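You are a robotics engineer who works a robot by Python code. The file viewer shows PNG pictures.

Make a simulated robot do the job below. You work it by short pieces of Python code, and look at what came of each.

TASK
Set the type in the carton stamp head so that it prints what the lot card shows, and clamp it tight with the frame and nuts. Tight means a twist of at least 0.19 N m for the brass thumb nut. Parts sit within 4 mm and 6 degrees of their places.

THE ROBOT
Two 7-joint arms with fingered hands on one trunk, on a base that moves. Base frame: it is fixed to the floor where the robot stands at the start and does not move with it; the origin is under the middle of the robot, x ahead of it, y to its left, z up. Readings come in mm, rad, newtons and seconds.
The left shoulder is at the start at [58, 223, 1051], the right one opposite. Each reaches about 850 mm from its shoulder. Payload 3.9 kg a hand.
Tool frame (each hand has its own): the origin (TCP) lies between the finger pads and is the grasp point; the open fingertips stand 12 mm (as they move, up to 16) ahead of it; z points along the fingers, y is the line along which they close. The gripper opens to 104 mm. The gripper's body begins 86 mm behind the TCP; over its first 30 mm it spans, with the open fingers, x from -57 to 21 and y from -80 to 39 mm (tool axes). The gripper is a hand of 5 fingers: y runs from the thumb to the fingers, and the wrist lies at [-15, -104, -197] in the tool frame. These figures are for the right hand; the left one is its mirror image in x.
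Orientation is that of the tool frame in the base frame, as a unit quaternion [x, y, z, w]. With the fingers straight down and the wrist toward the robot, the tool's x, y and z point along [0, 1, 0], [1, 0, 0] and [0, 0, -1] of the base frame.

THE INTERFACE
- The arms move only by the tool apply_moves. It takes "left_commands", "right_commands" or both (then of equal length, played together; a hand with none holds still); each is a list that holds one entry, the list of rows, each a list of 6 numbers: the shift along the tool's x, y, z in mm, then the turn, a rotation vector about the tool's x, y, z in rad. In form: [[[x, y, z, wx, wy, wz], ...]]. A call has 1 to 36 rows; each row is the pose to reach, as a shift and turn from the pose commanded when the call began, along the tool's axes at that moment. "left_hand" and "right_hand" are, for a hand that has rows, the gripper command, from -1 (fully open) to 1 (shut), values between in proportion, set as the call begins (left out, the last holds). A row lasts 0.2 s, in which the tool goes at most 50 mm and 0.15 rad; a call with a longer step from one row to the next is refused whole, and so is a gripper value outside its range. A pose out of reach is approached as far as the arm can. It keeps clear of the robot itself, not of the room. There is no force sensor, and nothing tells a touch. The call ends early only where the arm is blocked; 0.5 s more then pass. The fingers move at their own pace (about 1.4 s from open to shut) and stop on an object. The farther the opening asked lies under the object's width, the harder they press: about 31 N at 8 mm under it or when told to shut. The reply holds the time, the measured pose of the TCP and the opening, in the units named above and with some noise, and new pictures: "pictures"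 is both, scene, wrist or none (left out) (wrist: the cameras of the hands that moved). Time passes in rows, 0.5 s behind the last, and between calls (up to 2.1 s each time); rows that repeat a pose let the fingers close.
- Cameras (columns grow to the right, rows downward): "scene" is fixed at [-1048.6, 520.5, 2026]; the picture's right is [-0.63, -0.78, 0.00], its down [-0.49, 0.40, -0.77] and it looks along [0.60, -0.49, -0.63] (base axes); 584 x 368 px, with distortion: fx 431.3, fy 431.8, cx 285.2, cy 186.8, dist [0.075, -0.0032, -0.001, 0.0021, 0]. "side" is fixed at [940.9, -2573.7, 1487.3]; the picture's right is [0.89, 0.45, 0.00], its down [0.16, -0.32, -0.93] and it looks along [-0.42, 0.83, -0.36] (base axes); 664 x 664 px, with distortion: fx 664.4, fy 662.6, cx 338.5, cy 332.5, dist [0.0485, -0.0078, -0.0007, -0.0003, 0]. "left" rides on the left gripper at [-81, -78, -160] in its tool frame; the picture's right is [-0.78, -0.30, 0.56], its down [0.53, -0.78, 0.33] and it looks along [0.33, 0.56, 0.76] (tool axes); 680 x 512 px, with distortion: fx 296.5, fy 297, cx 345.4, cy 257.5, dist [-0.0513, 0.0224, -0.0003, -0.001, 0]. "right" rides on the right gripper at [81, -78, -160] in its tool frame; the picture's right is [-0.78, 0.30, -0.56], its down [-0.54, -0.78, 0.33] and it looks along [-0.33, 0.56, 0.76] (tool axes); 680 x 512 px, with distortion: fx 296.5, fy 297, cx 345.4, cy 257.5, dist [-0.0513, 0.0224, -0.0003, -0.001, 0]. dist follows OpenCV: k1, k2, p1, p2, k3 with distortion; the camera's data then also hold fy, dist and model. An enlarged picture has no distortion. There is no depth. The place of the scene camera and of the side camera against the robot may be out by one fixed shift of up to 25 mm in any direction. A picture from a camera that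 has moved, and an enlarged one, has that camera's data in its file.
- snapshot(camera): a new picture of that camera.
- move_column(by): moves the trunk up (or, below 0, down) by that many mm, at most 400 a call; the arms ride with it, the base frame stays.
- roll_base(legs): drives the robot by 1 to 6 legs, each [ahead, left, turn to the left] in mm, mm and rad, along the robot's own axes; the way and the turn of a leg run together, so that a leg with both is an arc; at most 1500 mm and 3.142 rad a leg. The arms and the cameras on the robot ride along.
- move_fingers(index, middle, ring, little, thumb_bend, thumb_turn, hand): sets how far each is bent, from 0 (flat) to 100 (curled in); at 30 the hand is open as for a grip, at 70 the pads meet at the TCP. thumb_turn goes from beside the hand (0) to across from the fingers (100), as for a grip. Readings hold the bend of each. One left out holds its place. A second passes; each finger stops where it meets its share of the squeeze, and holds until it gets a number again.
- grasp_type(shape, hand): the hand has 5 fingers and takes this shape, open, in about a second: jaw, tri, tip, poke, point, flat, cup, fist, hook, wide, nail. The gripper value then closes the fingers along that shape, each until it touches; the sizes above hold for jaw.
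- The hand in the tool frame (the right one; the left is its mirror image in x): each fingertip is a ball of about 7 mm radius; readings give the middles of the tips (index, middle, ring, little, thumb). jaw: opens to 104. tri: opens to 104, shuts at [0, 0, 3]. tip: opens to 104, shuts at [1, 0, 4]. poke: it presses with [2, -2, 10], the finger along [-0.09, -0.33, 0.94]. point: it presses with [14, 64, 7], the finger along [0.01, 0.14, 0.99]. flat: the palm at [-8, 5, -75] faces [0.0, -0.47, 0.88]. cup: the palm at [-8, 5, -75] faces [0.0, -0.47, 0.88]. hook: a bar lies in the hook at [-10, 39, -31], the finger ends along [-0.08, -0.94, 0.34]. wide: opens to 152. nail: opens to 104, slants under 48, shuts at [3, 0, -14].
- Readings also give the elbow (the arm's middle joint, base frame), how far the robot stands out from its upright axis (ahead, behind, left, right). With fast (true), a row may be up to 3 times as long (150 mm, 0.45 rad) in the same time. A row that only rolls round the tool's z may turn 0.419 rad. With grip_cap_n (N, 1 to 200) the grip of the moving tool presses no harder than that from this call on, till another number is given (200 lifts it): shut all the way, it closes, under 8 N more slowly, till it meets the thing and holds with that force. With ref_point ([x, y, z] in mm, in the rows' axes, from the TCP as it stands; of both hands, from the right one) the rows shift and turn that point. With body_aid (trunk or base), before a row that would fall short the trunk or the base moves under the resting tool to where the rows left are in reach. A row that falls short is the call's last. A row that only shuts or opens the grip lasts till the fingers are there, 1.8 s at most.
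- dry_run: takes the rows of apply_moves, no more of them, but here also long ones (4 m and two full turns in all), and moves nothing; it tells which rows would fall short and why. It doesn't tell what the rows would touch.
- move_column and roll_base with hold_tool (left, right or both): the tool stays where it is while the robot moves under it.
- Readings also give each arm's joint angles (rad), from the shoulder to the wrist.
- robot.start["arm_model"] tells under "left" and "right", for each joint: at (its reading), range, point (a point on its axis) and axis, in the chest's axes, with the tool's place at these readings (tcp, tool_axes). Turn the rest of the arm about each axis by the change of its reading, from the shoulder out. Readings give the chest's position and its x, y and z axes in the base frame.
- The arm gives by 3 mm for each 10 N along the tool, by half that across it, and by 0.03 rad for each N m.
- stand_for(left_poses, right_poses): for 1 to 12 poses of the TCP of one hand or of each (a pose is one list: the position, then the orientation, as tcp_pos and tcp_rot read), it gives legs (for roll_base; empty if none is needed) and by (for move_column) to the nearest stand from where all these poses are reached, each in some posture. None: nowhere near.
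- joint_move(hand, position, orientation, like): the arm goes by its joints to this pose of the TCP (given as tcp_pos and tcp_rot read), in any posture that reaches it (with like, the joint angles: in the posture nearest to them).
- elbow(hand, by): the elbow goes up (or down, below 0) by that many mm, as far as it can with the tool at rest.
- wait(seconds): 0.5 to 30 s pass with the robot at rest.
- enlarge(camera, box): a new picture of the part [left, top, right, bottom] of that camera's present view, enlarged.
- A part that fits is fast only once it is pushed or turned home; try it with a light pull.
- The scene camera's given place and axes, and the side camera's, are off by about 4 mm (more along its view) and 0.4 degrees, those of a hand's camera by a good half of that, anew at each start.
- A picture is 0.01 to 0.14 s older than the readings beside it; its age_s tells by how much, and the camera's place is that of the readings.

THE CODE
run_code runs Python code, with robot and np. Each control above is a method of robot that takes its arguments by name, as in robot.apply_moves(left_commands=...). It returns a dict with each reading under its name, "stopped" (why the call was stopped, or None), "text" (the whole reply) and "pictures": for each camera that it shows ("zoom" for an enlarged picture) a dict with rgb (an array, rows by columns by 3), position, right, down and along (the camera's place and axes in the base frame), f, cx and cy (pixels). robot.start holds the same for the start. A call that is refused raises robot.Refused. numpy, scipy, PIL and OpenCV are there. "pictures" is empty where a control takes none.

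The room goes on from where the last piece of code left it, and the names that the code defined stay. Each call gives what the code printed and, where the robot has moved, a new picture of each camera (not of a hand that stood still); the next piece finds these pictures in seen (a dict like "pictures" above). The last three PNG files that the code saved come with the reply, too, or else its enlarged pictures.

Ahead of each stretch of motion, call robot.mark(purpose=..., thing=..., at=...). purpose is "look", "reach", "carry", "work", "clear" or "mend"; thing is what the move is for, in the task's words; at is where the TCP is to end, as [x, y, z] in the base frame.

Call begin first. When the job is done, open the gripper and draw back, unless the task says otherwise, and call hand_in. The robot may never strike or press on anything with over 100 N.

Request:
begin()

```text
The code runs in /workdir/runs/start0.
time_s: 0.0
left_tcp_pos: [427.5, 344.4, 1097.0]
left_tcp_rot: [0.707, 0.707, -0.001, 0.0]
left_finger_gap: 103.7
left_shape: jaw
left_bend: [30.0, 30.0, 30.0, 30.0, 30.0, 97.0]
left_fingertips: [[-6.0, 58.3, 3.4], [10.7, 59.0, 4.4], [28.7, 59.7, -0.6], [42.8, 56.9, -18.6], [0.7, -59.6, 2.4]]
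left_joint angles: [1.67, 1.107, -0.546, 1.962, 1.412, -2.012, 0.661]
left_elbow: [213.4, 513.5, 1056.7]
right_tcp_pos: [553.4, -39.9, 1125.4]
right_tcp_rot: [0.707, 0.708, -0.001, -0.001]
right_finger_gap: 103.7
right_shape: jaw
right_bend: [30.0, 30.0, 30.0, 30.0, 30.0, 97.0]
right_fingertips: [[6.1, 58.5, 3.5], [-10.7, 59.1, 4.1], [-27.8, 58.1, -0.1], [-42.8, 57.5, -18.7], [0.2, -58.6, 2.3]]
right_joint angles: [2.066, 0.283, -1.138, 1.421, -1.936, 1.845, -2.121]
right_elbow: [357.8, -296.2, 1160.3]
trunk travel left (down, up): [-175.0, 216.0]
robot x, y, heading: [2.9, 3.2, -0.0]
stands out: [630.0, 424.0, 592.0, 371.0]
chest position: [20.1, 0.8, 1056.8]
chest axes: [[0.9857, -0.0003, -0.1685], [0.0, 1.0, -0.0015], [0.1685, 0.0015, 0.9857]]
at 0 s; pictures: scene, right, left, side
```

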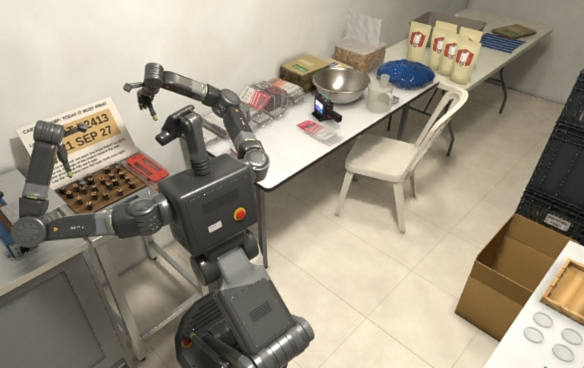

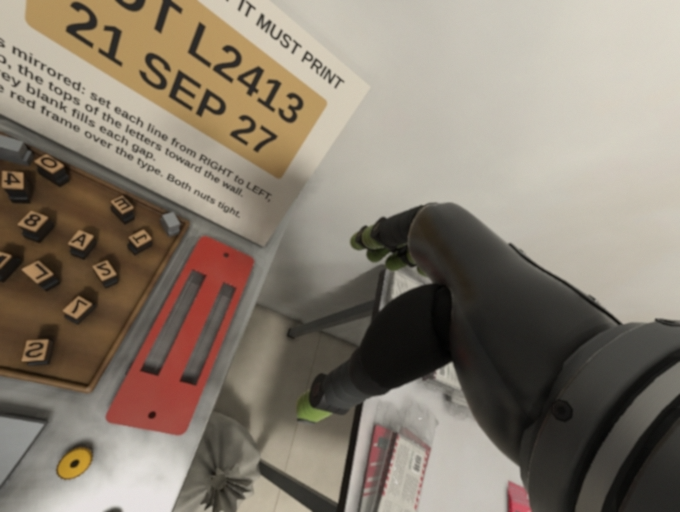

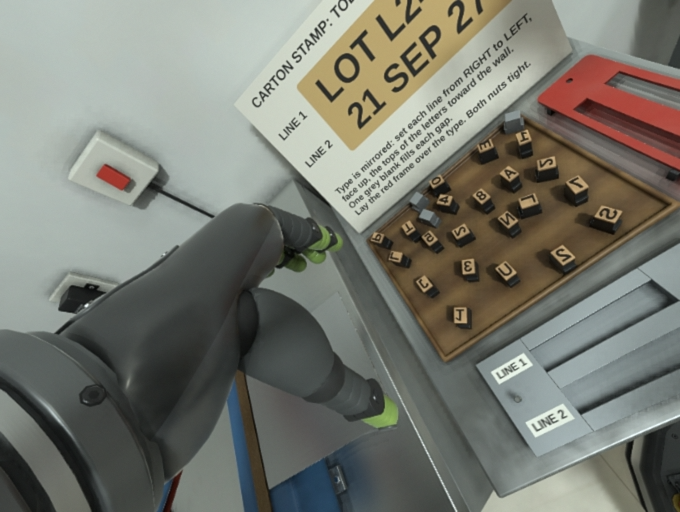

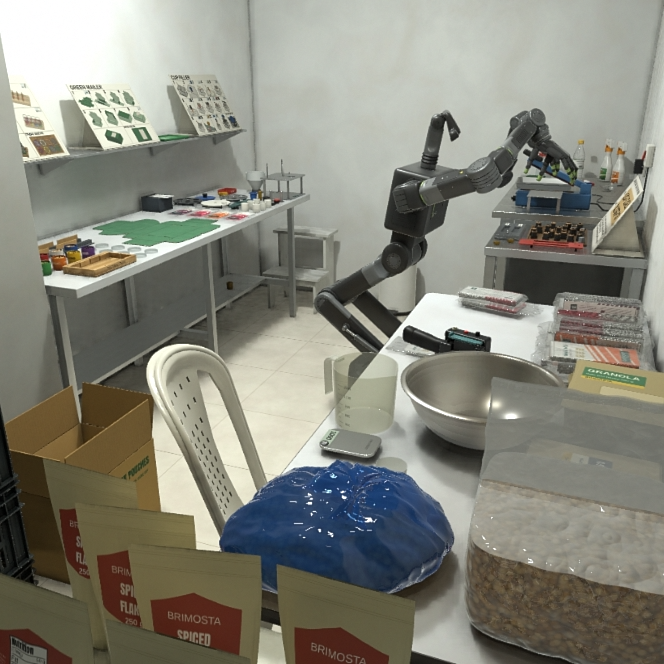

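```python
import numpy as np, cv2, json
from PIL import Image
print(robot.start.keys())
for k,v in robot.start['pictures'].items():
    print(k,{a:(b if a!='rgb' else b.shape) for a,b in v.items()})
print(robot.start['arm_model'])
def save(p,name): Image.fromarray(p['rgb']).save(name)
z=robot.enlarge(camera='scene',box=[10,90,180,230]); print({a:b for a,b in z['pictures']['zoom'].items() if a!='rgb'}); save(z['pictures']['zoom'],'a.png')
z=robot.enlarge(camera='left',box=[350,90,680,370]); save(z['pictures']['zoom'],'b.png')
z=robot.enlarge(camera='left',box=[230,0,590,240]); save(z['pictures']['zoom'],'c.png')
print(z['pictures']['zoom']['rgb'].shape)
```

```text
dict_keys(['stopped', 'text', 'time_s', 'left_tcp_pos', 'left_tcp_rot', 'left_finger_gap', 'left_shape', 'left_bend', 'left_fingertips', 'left_joint angles', 'left_elbow', 'right_tcp_pos', 'right_tcp_rot', 'right_finger_gap', 'right_shape', 'right_bend', 'right_fingertips', 'right_joint angles', 'right_elbow', 'trunk travel left (down, up)', 'robot x, y, heading', 'stands out', 'chest position', 'chest axes', 'pictures', 'arm_model'])
scene {'position': array([-1048.6,   520.5,  2026. ]), 'right': array([-0.6275, -0.7786,  0.    ]), 'down': array([-0.4925,  0.3969, -0.7746]), 'along': array([ 0.6031, -0.4861, -0.6325]), 'f': 431.3, 'cx': 285.2, 'cy': 186.8, 'fy': 431.8, 'dist': array([ 0.075 , -0.0032, -0.001 ,  0.0021,  0.    ]), 'model': 'radial', 'age_s': 0.081, 'rgb': (368, 584, 3)}
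right {'position': array([ 476.6,   40.9, 1284.2]), 'right': array([ 0.2971, -0.7755,  0.557 ]), 'down': array([-0.7774, -0.5351, -0.3304]), 'along': array([ 0.5543, -0.3348, -0.762 ]), 'f': 296.5, 'cx': 345.4, 'cy': 257.5, 'fy': 297.0, 'dist': array([-0.0513,  0.0224, -0.0003, -0.001 ,  0.    ]), 'model': 'radial', 'age_s': 0.021, 'rgb': (512, 680, 3)}
left {'position': array([ 349.8,  265.6, 1256.7]), 'right': array([-0.2946, -0.7769, -0.5565]), 'down': array([-0.7774,  0.5336, -0.3331]), 'along': array([ 0.5557,  0.3345, -0.7611]), 'f': 296.5, 'cx': 345.4, 'cy': 257.5, 'fy': 297.0, 'dist': array([-0.0513,  0.0224, -0.0003, -0.001 ,  0.    ]), 'model': 'radial', 'age_s': 0.043, 'rgb': (512, 680, 3)}
side {'position': array([  940.9, -2573.7,  1487.3]), 'right': array([0.8936, 0.4489, 0.    ]), 'down': array([ 0.1622, -0.3229, -0.9324]), 'along': array([-0.4186,  0.8332, -0.3613]), 'f': 664.4, 'cx': 338.5, 'cy': 332.5, 'fy': 662.6, 'dist': array([ 0.0485, -0.0078, -0.0007, -0.0003,  0.    ]), 'model': 'radial', 'age_s': 0.079, 'rgb': (664, 664, 3)}
{'left': {'at': [1.66958, 1.10602, -0.54611, 1.96175, 1.41284, -2.01236, 0.662], 'range': [[-1.15192, 2.96706], [-0.40143, 2.56563], [-2.56563, 2.56563], [0.03491, 2.51327], [-2.86234, 2.86234], [-2.00713, 2.00713], [-3.00197, 3.00197]], 'point': [[37.8, 152.0, 0.6], [37.8, 221.5, 0.7], [81.6, 309.3, 5.3], [191.4, 509.7, 33.8], [219.7, 470.5, 120.0], [256.2, 356.0, 286.8], [296.3, 356.0, 249.1]], 'axis': [[0.0003, -1.0, -0.0015], [-0.1005, -0.0015, 0.9949], [-0.4458, -0.8939, -0.0464], [0.8123, -0.3823, -0.4405], [-0.1778, 0.557, -0.8112], [-0.4207, -0.7883, -0.4491], [-0.7283, -0.0016, 0.6852]], 'slides': [False, False, False, False, False, False, False], 'tcp': [392.6, 341.3, 110.1], 'tool_axes': [[-0.0006, 1.0, 0.0017], [0.9856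, 0.0003, 0.1693], [0.1693, 0.0018, -0.9856]]}, 'right': {'at': [2.0663, 0.28205, -1.13778, 1.4214, -1.93627, 1.84516, -2.12005], 'range': [[-1.15192, 2.96706], [-0.40143, 2.56563], [-2.56563, 2.56563], [0.03491, 2.51327], [-2.86234, 2.86234], [-2.00713, 2.00713], [-3.00197, 3.00197]], 'point': [[37.9, -155.1, 0.1], [37.9, -224.6, 0.0], [120.9, -252.0, 45.0], [314.9, -298.5, 159.9], [345.8, -227.3, 221.0], [376.0, -58.7, 334.8], [416.0, -58.6, 297.1]], 'axis': [[0.0003, -1.0, -0.0015], [0.4771, 0.0014, -0.8788], [0.8442, -0.2787, 0.4579], [-0.5356, -0.4043, 0.7414], [0.147, 0.8199, 0.5533], [-0.5853, 0.523, -0.6196], [0.7277, 0.0019, -0.6859]], 'slides': [False, False, False, False, False, False, False], 'tcp': [512.2, -43.2, 158.0], 'tool_axes': [[-0.0006, 1.0, 0.0022], [0.9857, 0.0002, 0.1684], [0.1684, 0.0022, -0.9857]]}}
{'position': array([-1048.6,   520.5,  2026. ]), 'right': array([-0.6275, -0.7786,  0.    ]), 'down': array([-0.4925,  0.3969, -0.7746]), 'along': array([ 0.6031, -0.4861, -0.6325]), 'f': 1155.2, 'cx': 775.5, 'cy': 256.8, 'age_s': 0.081}
(513, 680, 3)
at 0 s; pictures: a.png, b.png, c.png
```

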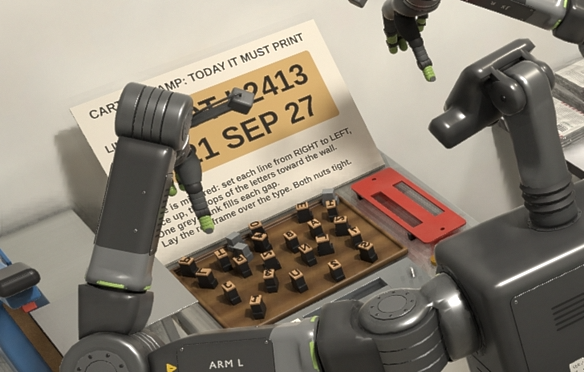

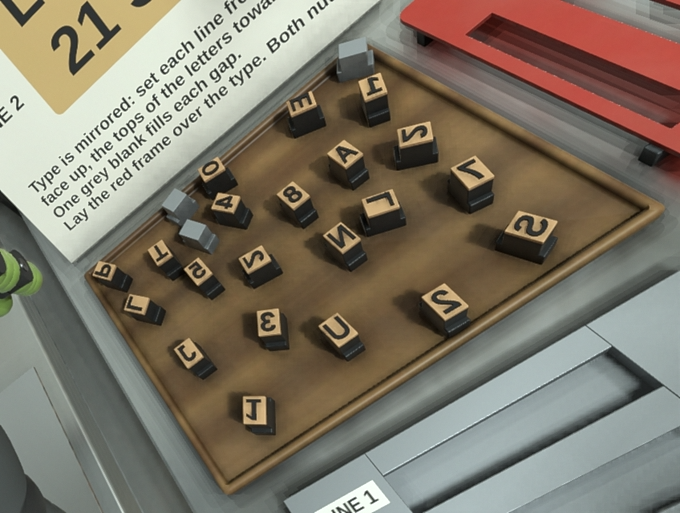

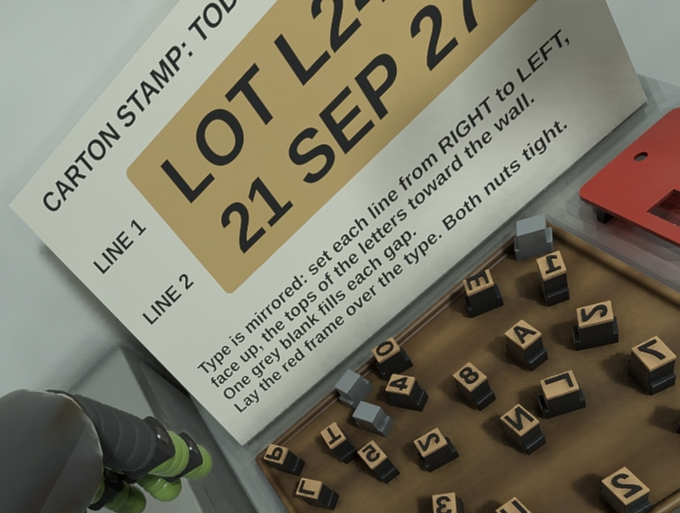

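```python
P={}
def zoom(cam,box,name=None):
    z=robot.enlarge(camera=cam,box=list(box))['pictures']['zoom']
    if name: save(z,name); P[name]=z
    return z
zoom('left',[460,230,680,512],'a.png')
zoom('right',[0,230,280,512],'b.png')
zoom('side',[480,170,660,290],'c.png')
```

```text
at 0 s; pictures: a.png, b.png, c.png
```

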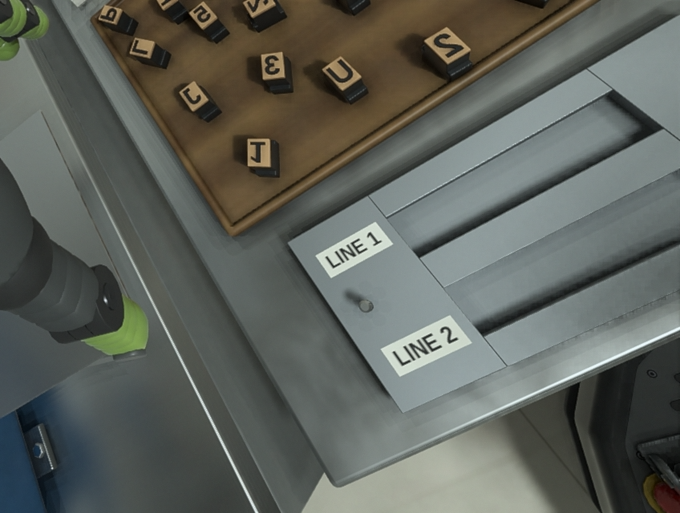

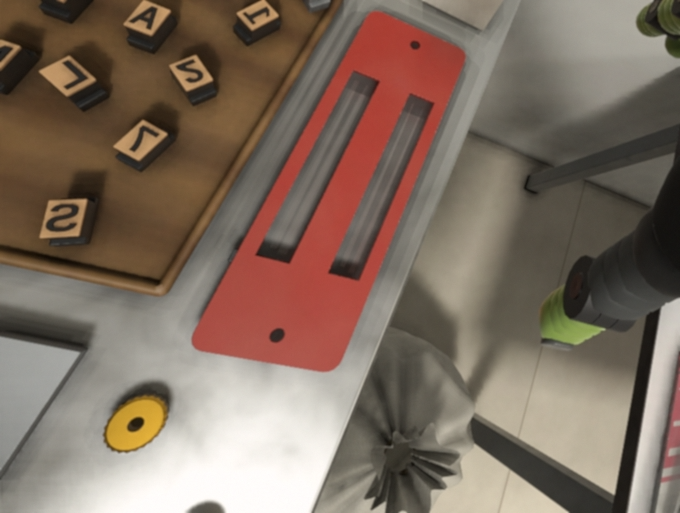

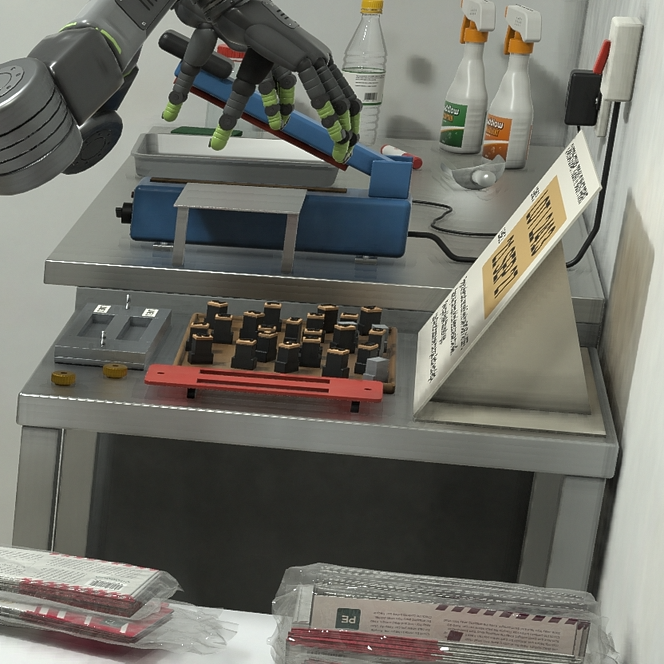

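```python
zoom('side',[490,212,550,272],'a.png')
zoom('side',[520,212,600,272],'b.png')
zoom('right',[0,130,200,400],'c.png')
for k in P: print(k,{a:b for a,b in P[k].items() if a!='rgb'})
```

```text
a.png {'position': array([  940.9, -2573.7,  1487.3]), 'right': array([0.8936, 0.4489, 0.    ]), 'down': array([ 0.1622, -0.3229, -0.9324]), 'along': array([-0.4186,  0.8332, -0.3613]), 'f': 7355.2, 'cx': -1668.2, 'cy': 1331.5, 'age_s': 0.079}
b.png {'position': array([  940.9, -2573.7,  1487.3]), 'right': array([0.8936, 0.4489, 0.    ]), 'down': array([ 0.1622, -0.3229, -0.9324]), 'along': array([-0.4186,  0.8332, -0.3613]), 'f': 5582.1, 'cx': -1517.3, 'cy': 1089.2, 'age_s': 0.079}
c.png {'position': array([ 476.6,   40.9, 1284.2]), 'right': array([ 0.2971, -0.7755,  0.557 ]), 'down': array([-0.7774, -0.5351, -0.3304]), 'along': array([ 0.5543, -0.3348, -0.762 ]), 'f': 549.5, 'cx': 656.5, 'cy': 241.9, 'age_s': 0.021}
at 0 s; pictures: a.png, b.png, c.png
```

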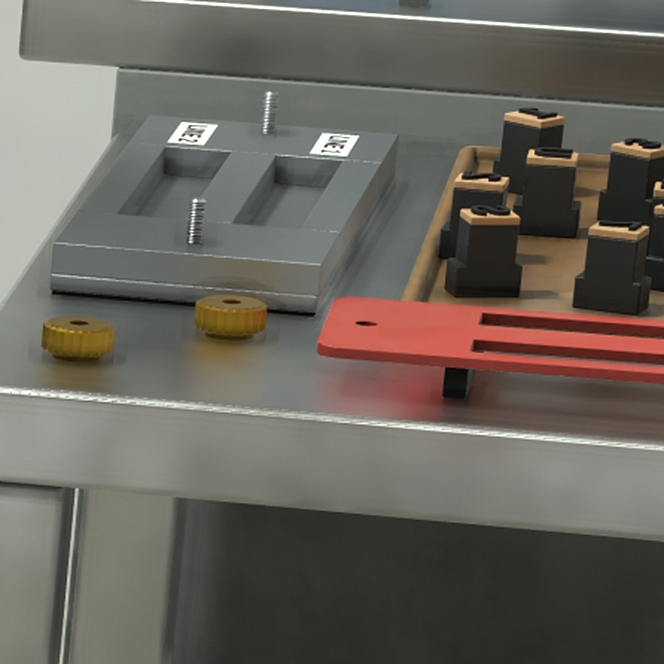

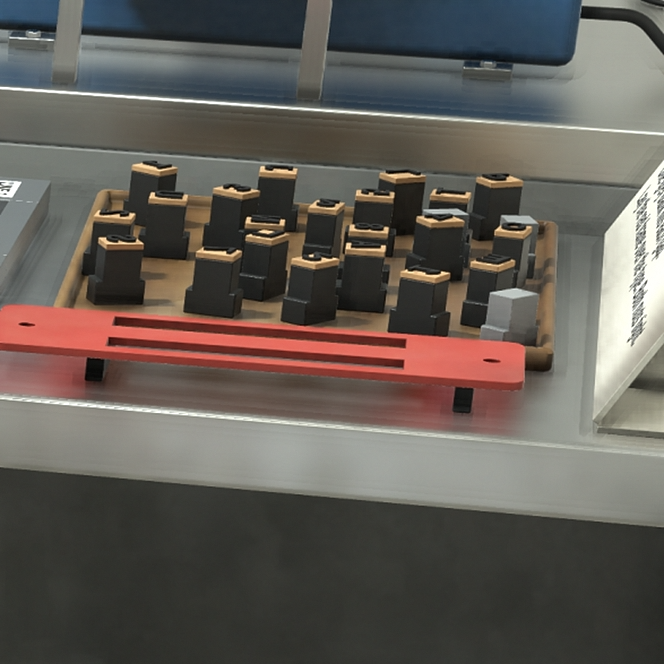

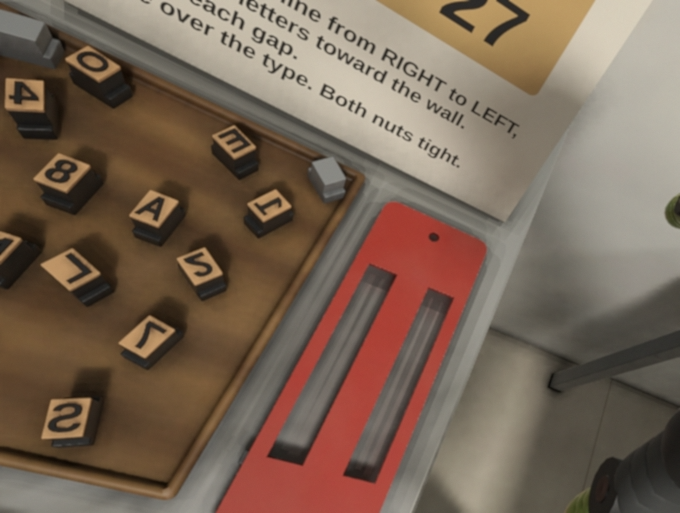

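```python
from scipy.spatial.transform import Rotation as Rot
from scipy.optimize import least_squares
def camR(p): return np.array([p['right'],p['down'],p['along']],float).T
def ray(p,uv):
    uv=np.array(uv,float).reshape(-1,2)
    if 'dist' in p:
        K=np.array([[p['f'],0,p['cx']],[0,p['fy'],p['cy']],[0,0,1]])
        n=cv2.undistortPoints(uv.reshape(-1,1,2),K,np.array(p['dist'])).reshape(-1,2)
    else:
        n=(uv-[p['cx'],p['cy']])/p['f']
    d=np.c_[n,np.ones(len(n))]@camR(p).T
    return d/np.linalg.norm(d,axis=1)[:,None]
def proj(p,X):
    X=np.array(X,float).reshape(-1,3)
    c=(X-p['position'])@camR(p)
    n=c[:,:2]/c[:,2:3]
    if 'dist' in p:
        k1,k2,p1,p2,k3=p['dist']; x,y=n.T; r2=x*x+y*y
        r=1+k1*r2+k2*r2**2+k3*r2**3
        xd=x*r+2*p1*x*y+p2*(r2+2*x*x); yd=y*r+p1*(r2+2*y*y)+2*p2*x*y
        return np.c_[xd*p['f']+p['cx'],yd*p['fy']+p['cy']]
    return n*p['f']+[p['cx'],p['cy']]
def onz(p,uv,z):
    d=ray(p,uv); t=(z-p['position'][2])/d[:,2]
    return p['position']+d*t[:,None]
def tri(obs):
    A=np.zeros((3,3));b=np.zeros(3)
    for p,uv in obs:
        d=ray(p,uv)[0]; M=np.eye(3)-np.outer(d,d); A+=M; b+=M@p['position']
    X=np.linalg.solve(A,b)
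    return X,[round(float(np.linalg.norm(np.cross(X-p['position'],ray(p,uv)[0]))),2) for p,uv in obs]
L0=robot.start['pictures']['left'];R0=robot.start['pictures']['right'];S0=robot.start['pictures']['side'];C0=robot.start['pictures']['scene']
np.set_printoptions(precision=2,suppress=True,linewidth=160)
for n,a,b in [('S',(606,214),(37,346)),('7',(575,185),(78,304)),('A',(510,175),(82,238)),('8',(481,196),(34,222)),('E',(485,144),(122,203)),('1',(523,137),(140,237)),('hole',(570,80),(226,255))]:
    print(n,tri([(L0,a),(R0,b)]))
```

```text
S (array([474.72, 129.65, 887.32]), [1.72, 1.72])
7 (array([521.32, 128.54, 887.22]), [1.5, 1.5])
A (array([582.02, 169.75, 885.78]), [2.13, 2.13])
8 (array([576.1 , 211.77, 886.69]), [0.62, 0.62])
E (array([639.84, 166.36, 893.17]), [0.06, 0.06])
1 (array([615.26, 127.65, 890.27]), [0.35, 0.35])
hole (array([659.22,  34.23, 875.48]), [0.13, 0.13])
at 0 s; pictures: none, as the robot has not moved
```

```python
import time
t=time.time()
def tiles(cam,x0,y0,x1,y1,w=120,h=90):
    out=[]
    nx=int(np.ceil((x1-x0-w)/(w*0.85)))+1; ny=int(np.ceil((y1-y0-h)/(h*0.85)))+1
    for x in np.linspace(x0,max(x0,x1-w),max(nx,1)):
        for y in np.linspace(y0,max(y0,y1-h),max(ny,1)):
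            out.append(zoom(cam,[int(x),int(y),int(x)+w,int(y)+h]))
    return out
def ortho(ps,z,xr,yr,s=3):
    # picture up = +x, picture right = -y
    H=int((xr[1]-xr[0])*s);W=int((yr[1]-yr[0])*s)
    v,u=np.mgrid[0:H,0:W]
    X=np.stack([xr[1]-v/s,yr[1]-u/s,np.full(u.shape,float(z))],-1).reshape(-1,3)
    out=np.zeros((H,W,3),np.uint8);best=np.full((H,W),-1e9)
    for p in ps:
        uv=proj(p,X).reshape(H,W,2).astype(np.float32)
        h,w=p['rgb'].shape[:2]
        m=np.minimum(np.minimum(uv[...,0],w-1-uv[...,0]),np.minimum(uv[...,1],h-1-uv[...,1]))
        m[((X-p['position'])@p['along']).reshape(H,W)<=0]=-1
        im=cv2.remap(p['rgb'],uv[...,0],uv[...,1],cv2.INTER_LINEAR)
        k=(m>=0)&(m>best); out[k]=im[k]; best[k]=m[k]
    return out
def grid(im,xr,yr,s,step=20,lines=False):
    im=im.copy()
    for x in np.arange(np.ceil(xr[0]/step)*step,xr[1],step):
        v=int(round((xr[1]-x)*s)); cv2.line(im,(0,v),(im.shape[1] if lines else 10,v),(0,255,255),1); cv2.putText(im,str(int(x)),(12,v+4),0,0.4,(0,255,255),1)
    for y in np.arange(np.ceil(yr[0]/step)*step,yr[1],step):
        u=int(round((yr[1]-y)*s)); cv2.line(im,(u,0),(u,im.shape[0] if lines else 10),(0,255,255),1); cv2.putText(im,str(int(y)),(u-12,22),0,0.4,(0,255,255),1)
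    return im
def sv(im,name): Image.fromarray(im).save(name)
TL0=tiles('left',360,50,680,480)
TR0=tiles('right',0,130,270,512)
print(len(TL0),len(TR0),time.time()-t)
xr=(430,690);yr=(80,380)
sv(grid(ortho(TL0,887,xr,yr,4),xr,yr,4),'a.png')
sv(grid(ortho(TR0,887,xr,yr,4),xr,yr,4),'b.png')
```

```text
18 15 20.6071879863739
at 0 s; pictures: a.png, b.png
```

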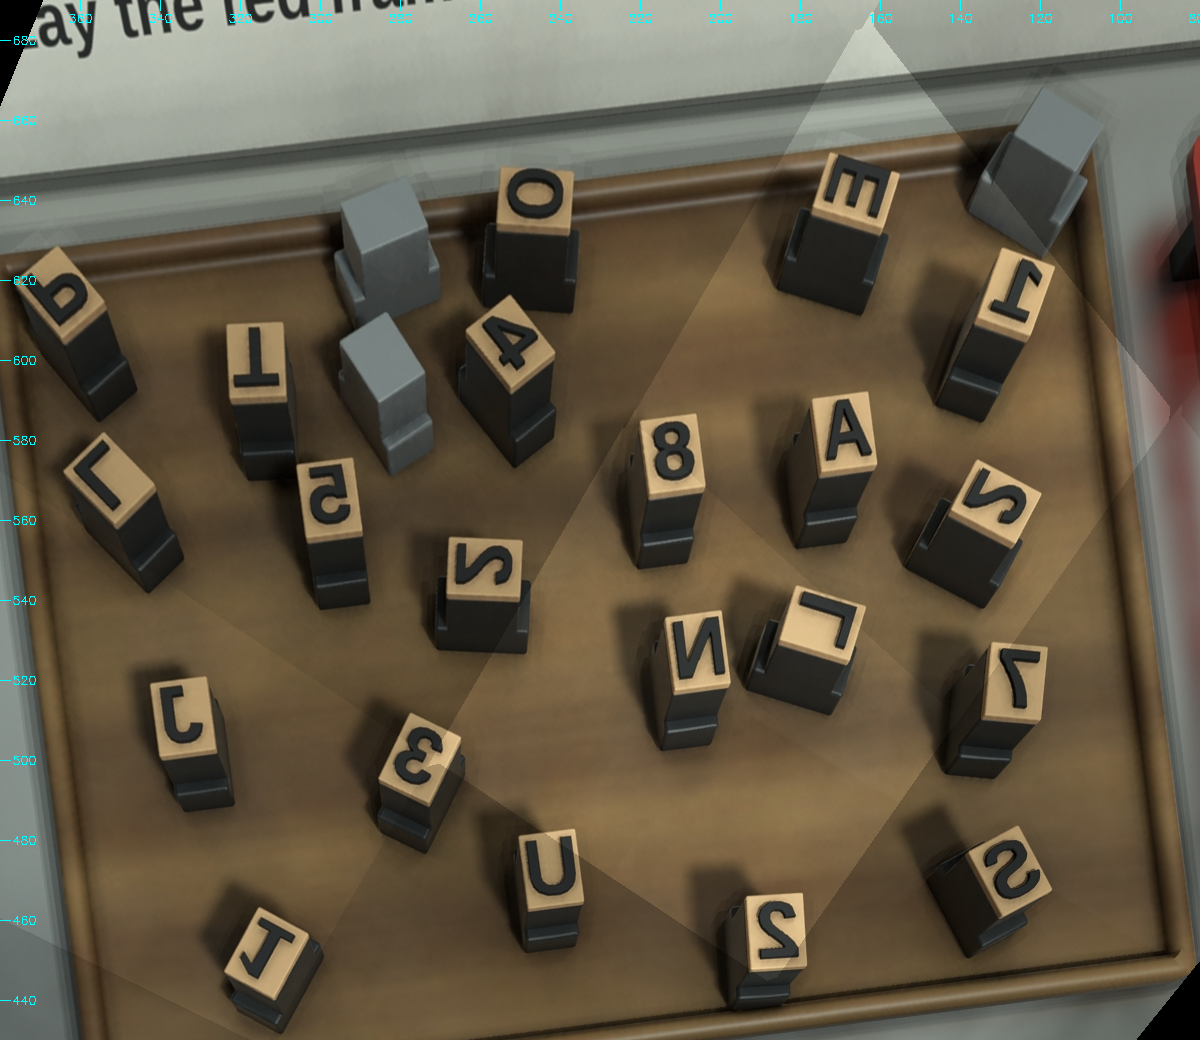

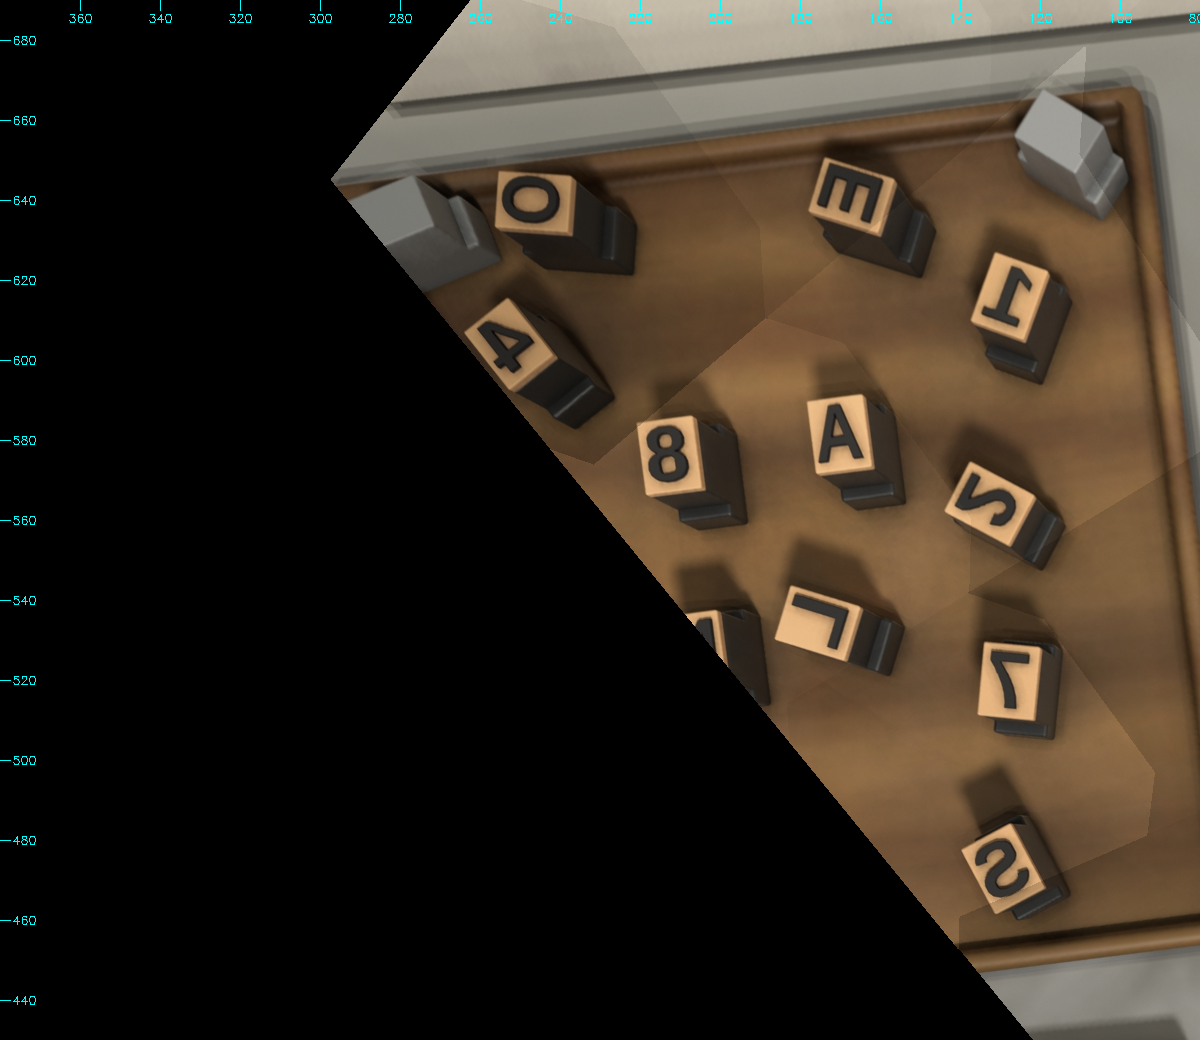

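```python
TL0+=tiles('left',470,380,680,512)
xr=(290,470);yr=(60,380)
sv(grid(ortho(TL0,870,xr,yr,4),xr,yr,4),'a.png')
xr=(330,700);yr=(-40,180)
sv(grid(ortho(TR0,872,xr,yr,3),xr,yr,3),'b.png')
xr=(540,660);yr=(260,390)
sv(grid(ortho(TL0,887,xr,yr,8),xr,yr,8),'c.png')
```

```text
at 0 s; pictures: a.png, b.png, c.png
```

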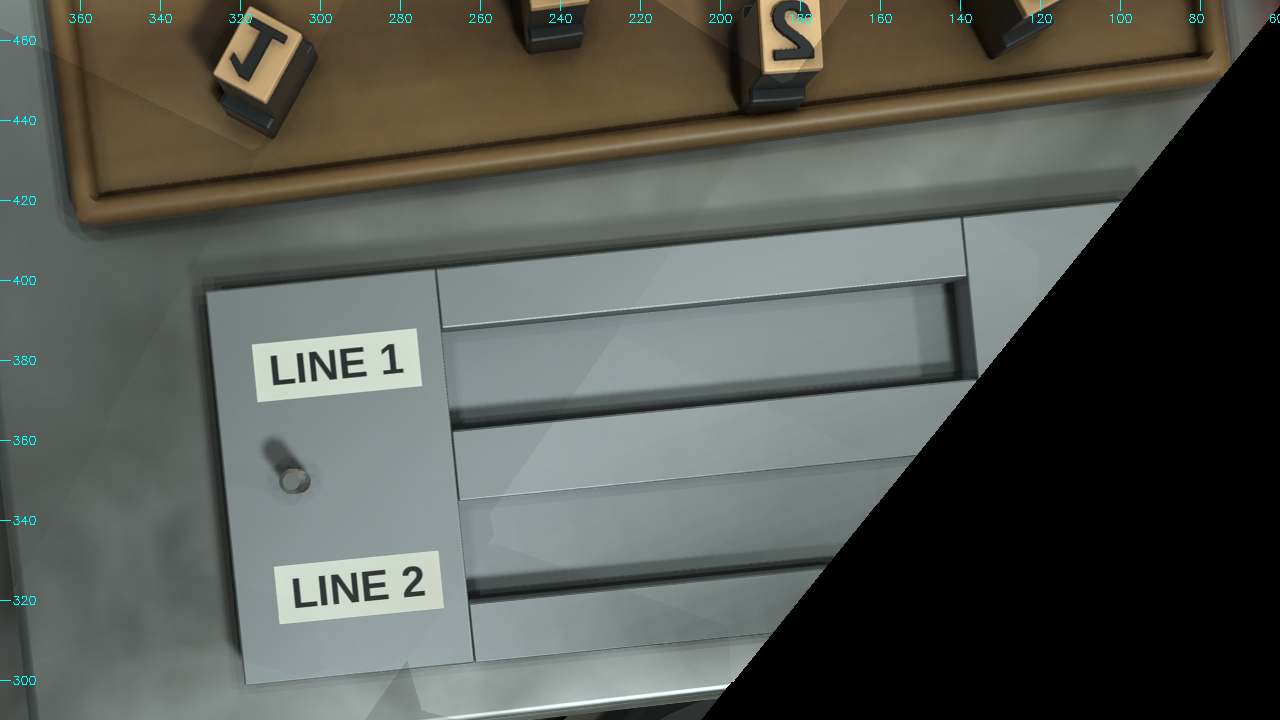

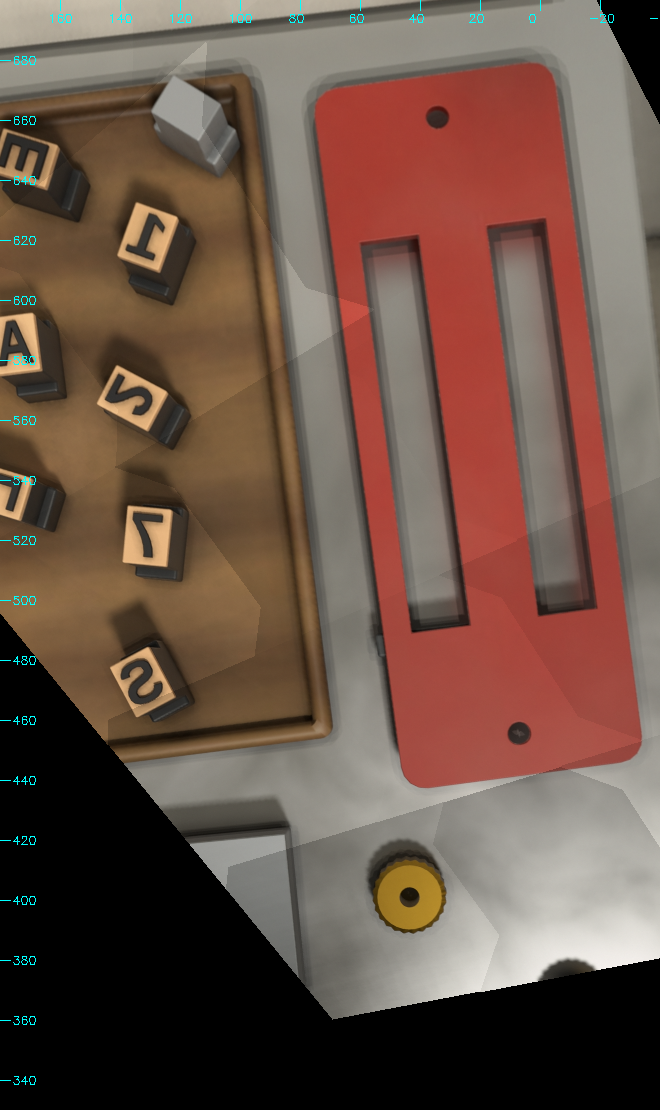

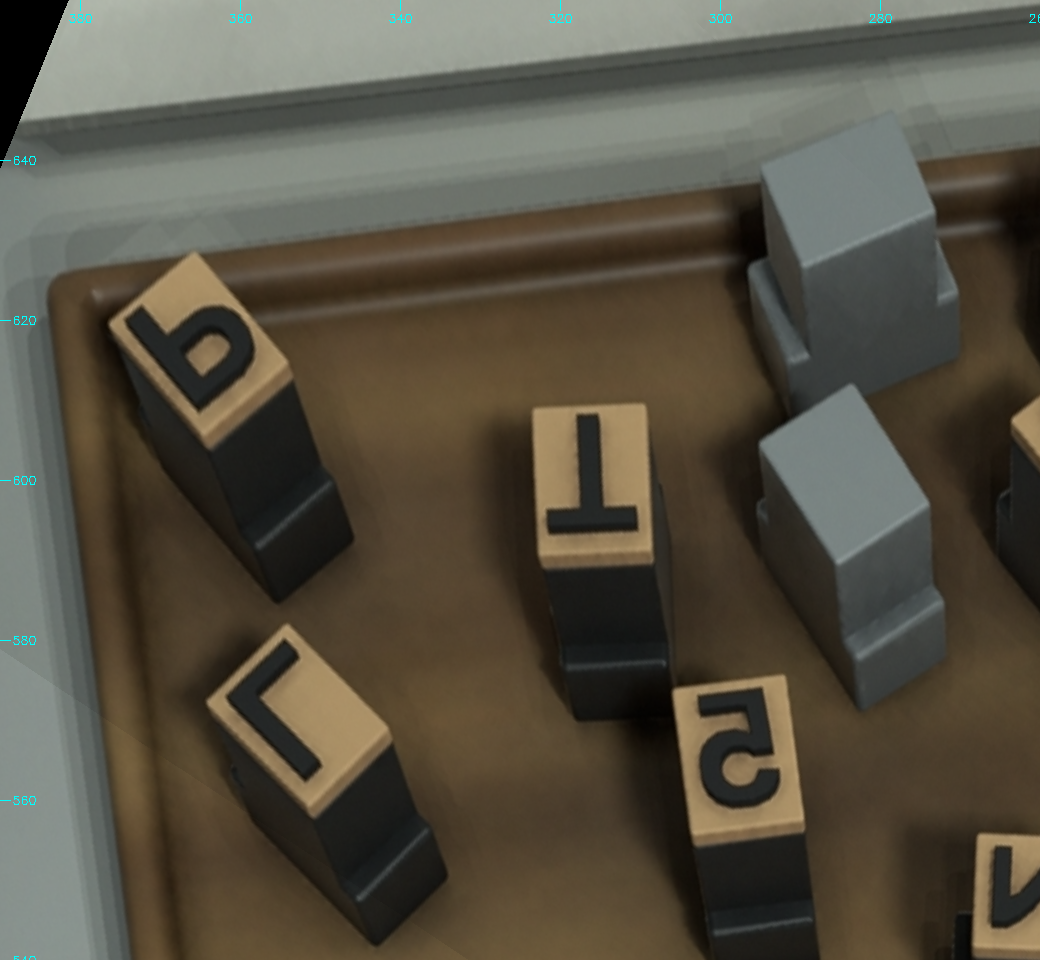

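```python
AM=robot.start['arm_model']
st=robot.start
def fk(hand,q,cp,cR,full=False):
    m=AM[hand]; R=np.eye(3);t=np.zeros(3);pts=[];axs=[]
    for i in range(7):
        p=np.array(m['point'][i]);a=np.array(m['axis'][i]);a=a/np.linalg.norm(a)
        pts.append(R@p+t);axs.append(R@a)
        Ri=cv2.Rodrigues(a*(q[i]-m['at'][i]))[0]
        t=t+R@(p-Ri@p);R=R@Ri
    pos=cp+cR@(R@np.array(m['tcp'])+t); Rt=cR@R@np.array(m['tool_axes']).T
    if full: return pos,Rt,np.array(pts)@cR.T+cp,np.array(axs)@cR.T
    return pos,Rt
cp0=np.array(st['chest position']);cR0=np.array(st['chest axes']).T
for h in('left','right'):
    print(fk(h,st[h+'_joint angles'],cp0,cR0,True)[:3],st[h+'_tcp_pos'])
def Rdown(psi):
    c,s=np.cos(np.radians(psi)),np.sin(np.radians(psi))
    return np.array([[-s,c,0],[c,s,0],[0,0,-1]],float).T
def pose7(p,R): return [float(v) for v in p]+[float(v) for v in Rot.from_matrix(R).as_quat()]
def ik(hand,p,R,q0,cp,cR,it=60):
    rg=np.array(AM[hand]['range']);q=np.clip(np.array(q0,float),rg[:,0],rg[:,1])
    for k in range(it):
        pos,Rt,pts,axs=fk(hand,q,cp,cR,True)
        e=np.r_[(p-pos)/300,Rot.from_matrix(R@Rt.T).as_rotvec()]
        if np.linalg.norm(e)<1e-3: return q,True
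        J=np.r_[np.cross(axs,pos-pts).T/300,axs.T]
        w=np.ones(7)
        for _ in range(3):
            Jw=J*w; dq=w*(Jw.T@np.linalg.solve(Jw@Jw.T+1e-3*np.eye(6),e))
            bad=((q<=rg[:,0]+1e-6)&(dq<0))|((q>=rg[:,1]-1e-6)&(dq>0))
            if not bad.any():break
            w[bad]=0
        dq*=min(1,0.4/np.abs(dq).max())
        q=np.clip(q+dq,rg[:,0],rg[:,1])
    return q,False
for h in('left','right'):
  for nm,p in [('head',[360,200,885]),('T',[598,316,882]),('1b',[452,313,882]),('2b',[565,132,882])]:
    out=[]
    for psi in range(-180,180,30):
        r=robot.stand_for(**{h+'_poses':[pose7(p,Rdown(psi))]})
        out.append((psi,r.get('legs'),r.get('by')) if r else (psi,None))
    print(h,nm,out)
print(r)
```

```text
(array([ 425.61,  342.58, 1098.91]), array([[-0.,  1.,  0.],
       [ 1.,  0.,  0.],
       [ 0.,  0., -1.]]), array([[  57.46,  152.79, 1050.79],
       [  57.48,  222.29, 1050.79],
       [ 101.34,  310.13, 1047.83],
       [ 214.17,  510.65, 1057.19],
       [ 256.58,  471.59, 1137.46],
       [ 320.66,  357.35, 1295.92],
       [ 353.89,  357.34, 1252.04]])) [427.5, 344.4, 1097.0]
(array([ 551.84,  -42.84, 1126.13]), array([[ 0.,  1., -0.],
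       [ 1., -0.,  0.],
       [ 0., -0., -1.]]), array([[  57.47, -154.31, 1050.75],
       [  57.46, -223.81, 1050.75],
       [ 146.84, -251.26, 1081.13],
       [ 357.41, -297.86, 1161.68],
       [ 398.28, -226.64, 1216.59],
       [ 447.5 ,  -57.97, 1323.45],
       [ 480.55,  -57.96, 1279.52]])) [553.4, -39.9, 1125.4]
left head [(-180, [], 0.0), (-150, [], 0.0), (-120, [], 0.0), (-90, [], 0.0), (-60, [], 0.0), (-30, [], 100.0), (0, [], 100.0), (30, [], 100.0), (60, [], 0.0), (90, [], 0.0), (120, [], 0.0), (150, [], 0.0)]
left T [(-180, [[0.0, 75.0, 0.0], [0.0, 0.0, -1.047]], 0.0), (-150, [[0.0, 150.0, 0.0], [0.0, 0.0, -0.524]], -100.0), (-120, [[0.0, 150.0, 0.0], [0.0, 0.0, -0.524]], 0.0), (-90, [[0.0, 75.0, 0.0], [0.0, 0.0, -0.262]], -100.0), (-60, [[0.0, 0.0, -0.262]], 0.0), (-30, [], 0.0), (0, [], 0.0), (30, [], 0.0), (60, [], 0.0), (90, [], -100.0), (120, [[0.0, 0.0, -0.262]], -100.0), (150, [[0.0, 0.0, -0.524]], -100.0)]
left 1b [(-180, [], 0.0), (-150, [], 0.0), (-120, [], 0.0), (-90, [], 0.0), (-60, [], 0.0), (-30, [], 0.0), (0, [], 0.0), (30, [], 0.0), (60, [], 0.0), (90, [], 0.0), (120, [], 0.0), (150, [], 0.0)]
left 2b [(-180, [[0.0, 0.0, -0.524]], -100.0), (-150, [[0.0, 0.0, -0.524]], 0.0), (-120, [[0.0, 0.0, -0.262]], -100.0), (-90, [], -100.0), (-60, [], 0.0), (-30, [], 0.0), (0, [], 0.0), (30, [], 0.0), (60, [], 0.0), (90, [], -100.0), (120, [[0.0, 0.0, -0.262]], -100.0), (150, [[0.0, 0.0, -0.524]], 0.0)]
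right head [(-180, [[0.0, 150.0, 0.0]], 0.0), (-150, [[0.0, 150.0, 0.0]], -100.0), (-120, [[0.0, 150.0, 0.0]], 0.0), (-90, [[0.0, 150.0, 0.0]], 0.0), (-60, [[0.0, 75.0, 0.0]], 0.0), (-30, [[0.0, 75.0, 0.0]], 0.0), (0, [], 0.0), (30, [], 0.0), (60, [], 0.0), (90, [], 0.0), (120, [], 0.0), (150, [[0.0, 75.0, 0.0]], 0.0)]
right T [(-180, [[0.0, 225.0, 0.0], [0.0, 0.0, 1.047]], 0.0), (-150, [[0.0, 225.0, 0.0], [0.0, 0.0, 1.047]], 0.0), (-120, [[0.0, 150.0, 0.0], [0.0, 0.0, 1.047]], -100.0), (-90, [[0.0, 300.0, 0.0], [0.0, 0.0, 0.524]], 0.0), (-60, [[0.0, 225.0, 0.0], [0.0, 0.0, 0.524]], 0.0), (-30, [[0.0, 300.0, 0.0]], -100.0), (0, [[0.0, 300.0, 0.0]], 0.0), (30, [[0.0, 150.0, 0.0], [0.0, 0.0, 0.262]], 0.0), (60, [[0.0, 75.0, 0.0], [0.0, 0.0, 0.524]], 0.0), (90, [[0.0, 150.0, 0.0], [0.0, 0.0, 0.524]], 0.0), (120, [[0.0, 225.0, 0.0], [0.0, 0.0, 0.524]], -100.0), (150, [[0.0, 150.0, 0.0], [0.0, 0.0, 1.047]], -100.0)]
right 1b [(-180, [[0.0, 300.0, 0.0], [0.0, 0.0, 0.262]], 0.0), (-150, [[0.0, 300.0, 0.0], [0.0, 0.0, 0.262]], 0.0), (-120, [[0.0, 300.0, 0.0], [0.0, 0.0, 0.262]], 0.0), (-90, [[0.0, 300.0, 0.0]], -100.0), (-60, [[0.0, 225.0, 0.0]], -100.0), (-30, [[0.0, 225.0, 0.0]], 0.0), (0, [[0.0, 150.0, 0.0]], 0.0), (30, [[0.0, 75.0, 0.0]], 0.0), (60, [[0.0, 75.0, 0.0]], 0.0), (90, [[0.0, 150.0, 0.0]], 0.0), (120, [[0.0, 150.0, 0.0], [0.0, 0.0, 0.262]], 0.0), (150, [[0.0, 225.0, 0.0], [0.0, 0.0, 0.262]], 0.0)]
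right 2b [(-180, [[0.0, 0.0, 1.047]], 0.0), (-150, [[0.0, 150.0, 0.0], [0.0, 0.0, 0.524]], -100.0), (-120, [[0.0, 150.0, 0.0], [0.0, 0.0, 0.524]], 0.0), (-90, [[0.0, 150.0, 0.0], [0.0, 0.0, 0.262]], -100.0), (-60, [[0.0, 225.0, 0.0]], 0.0), (-30, [[0.0, 75.0, 0.0]], -100.0), (0, [[0.0, 75.0, 0.0]], 0.0), (30, [], -100.0), (60, [[0.0, 75.0, 0.0]], 0.0), (90, [[0.0, 0.0, 0.262]], -100.0), (120, [[0.0, 0.0, 0.524]], -100.0), (150, [[0.0, 75.0, 0.0], [0.0, 0.0, 0.524]], -100.0)]
{'stopped': None, 'text': 'legs: [[0.0, 75.0, 0.0], [0.0, 0.0, 0.524]]\nby: -100.0', 'legs': [[0.0, 75.0, 0.0], [0.0, 0.0, 0.524]], 'by': -100.0, 'pictures': {}}
at 0 s; pictures: scene, side
```

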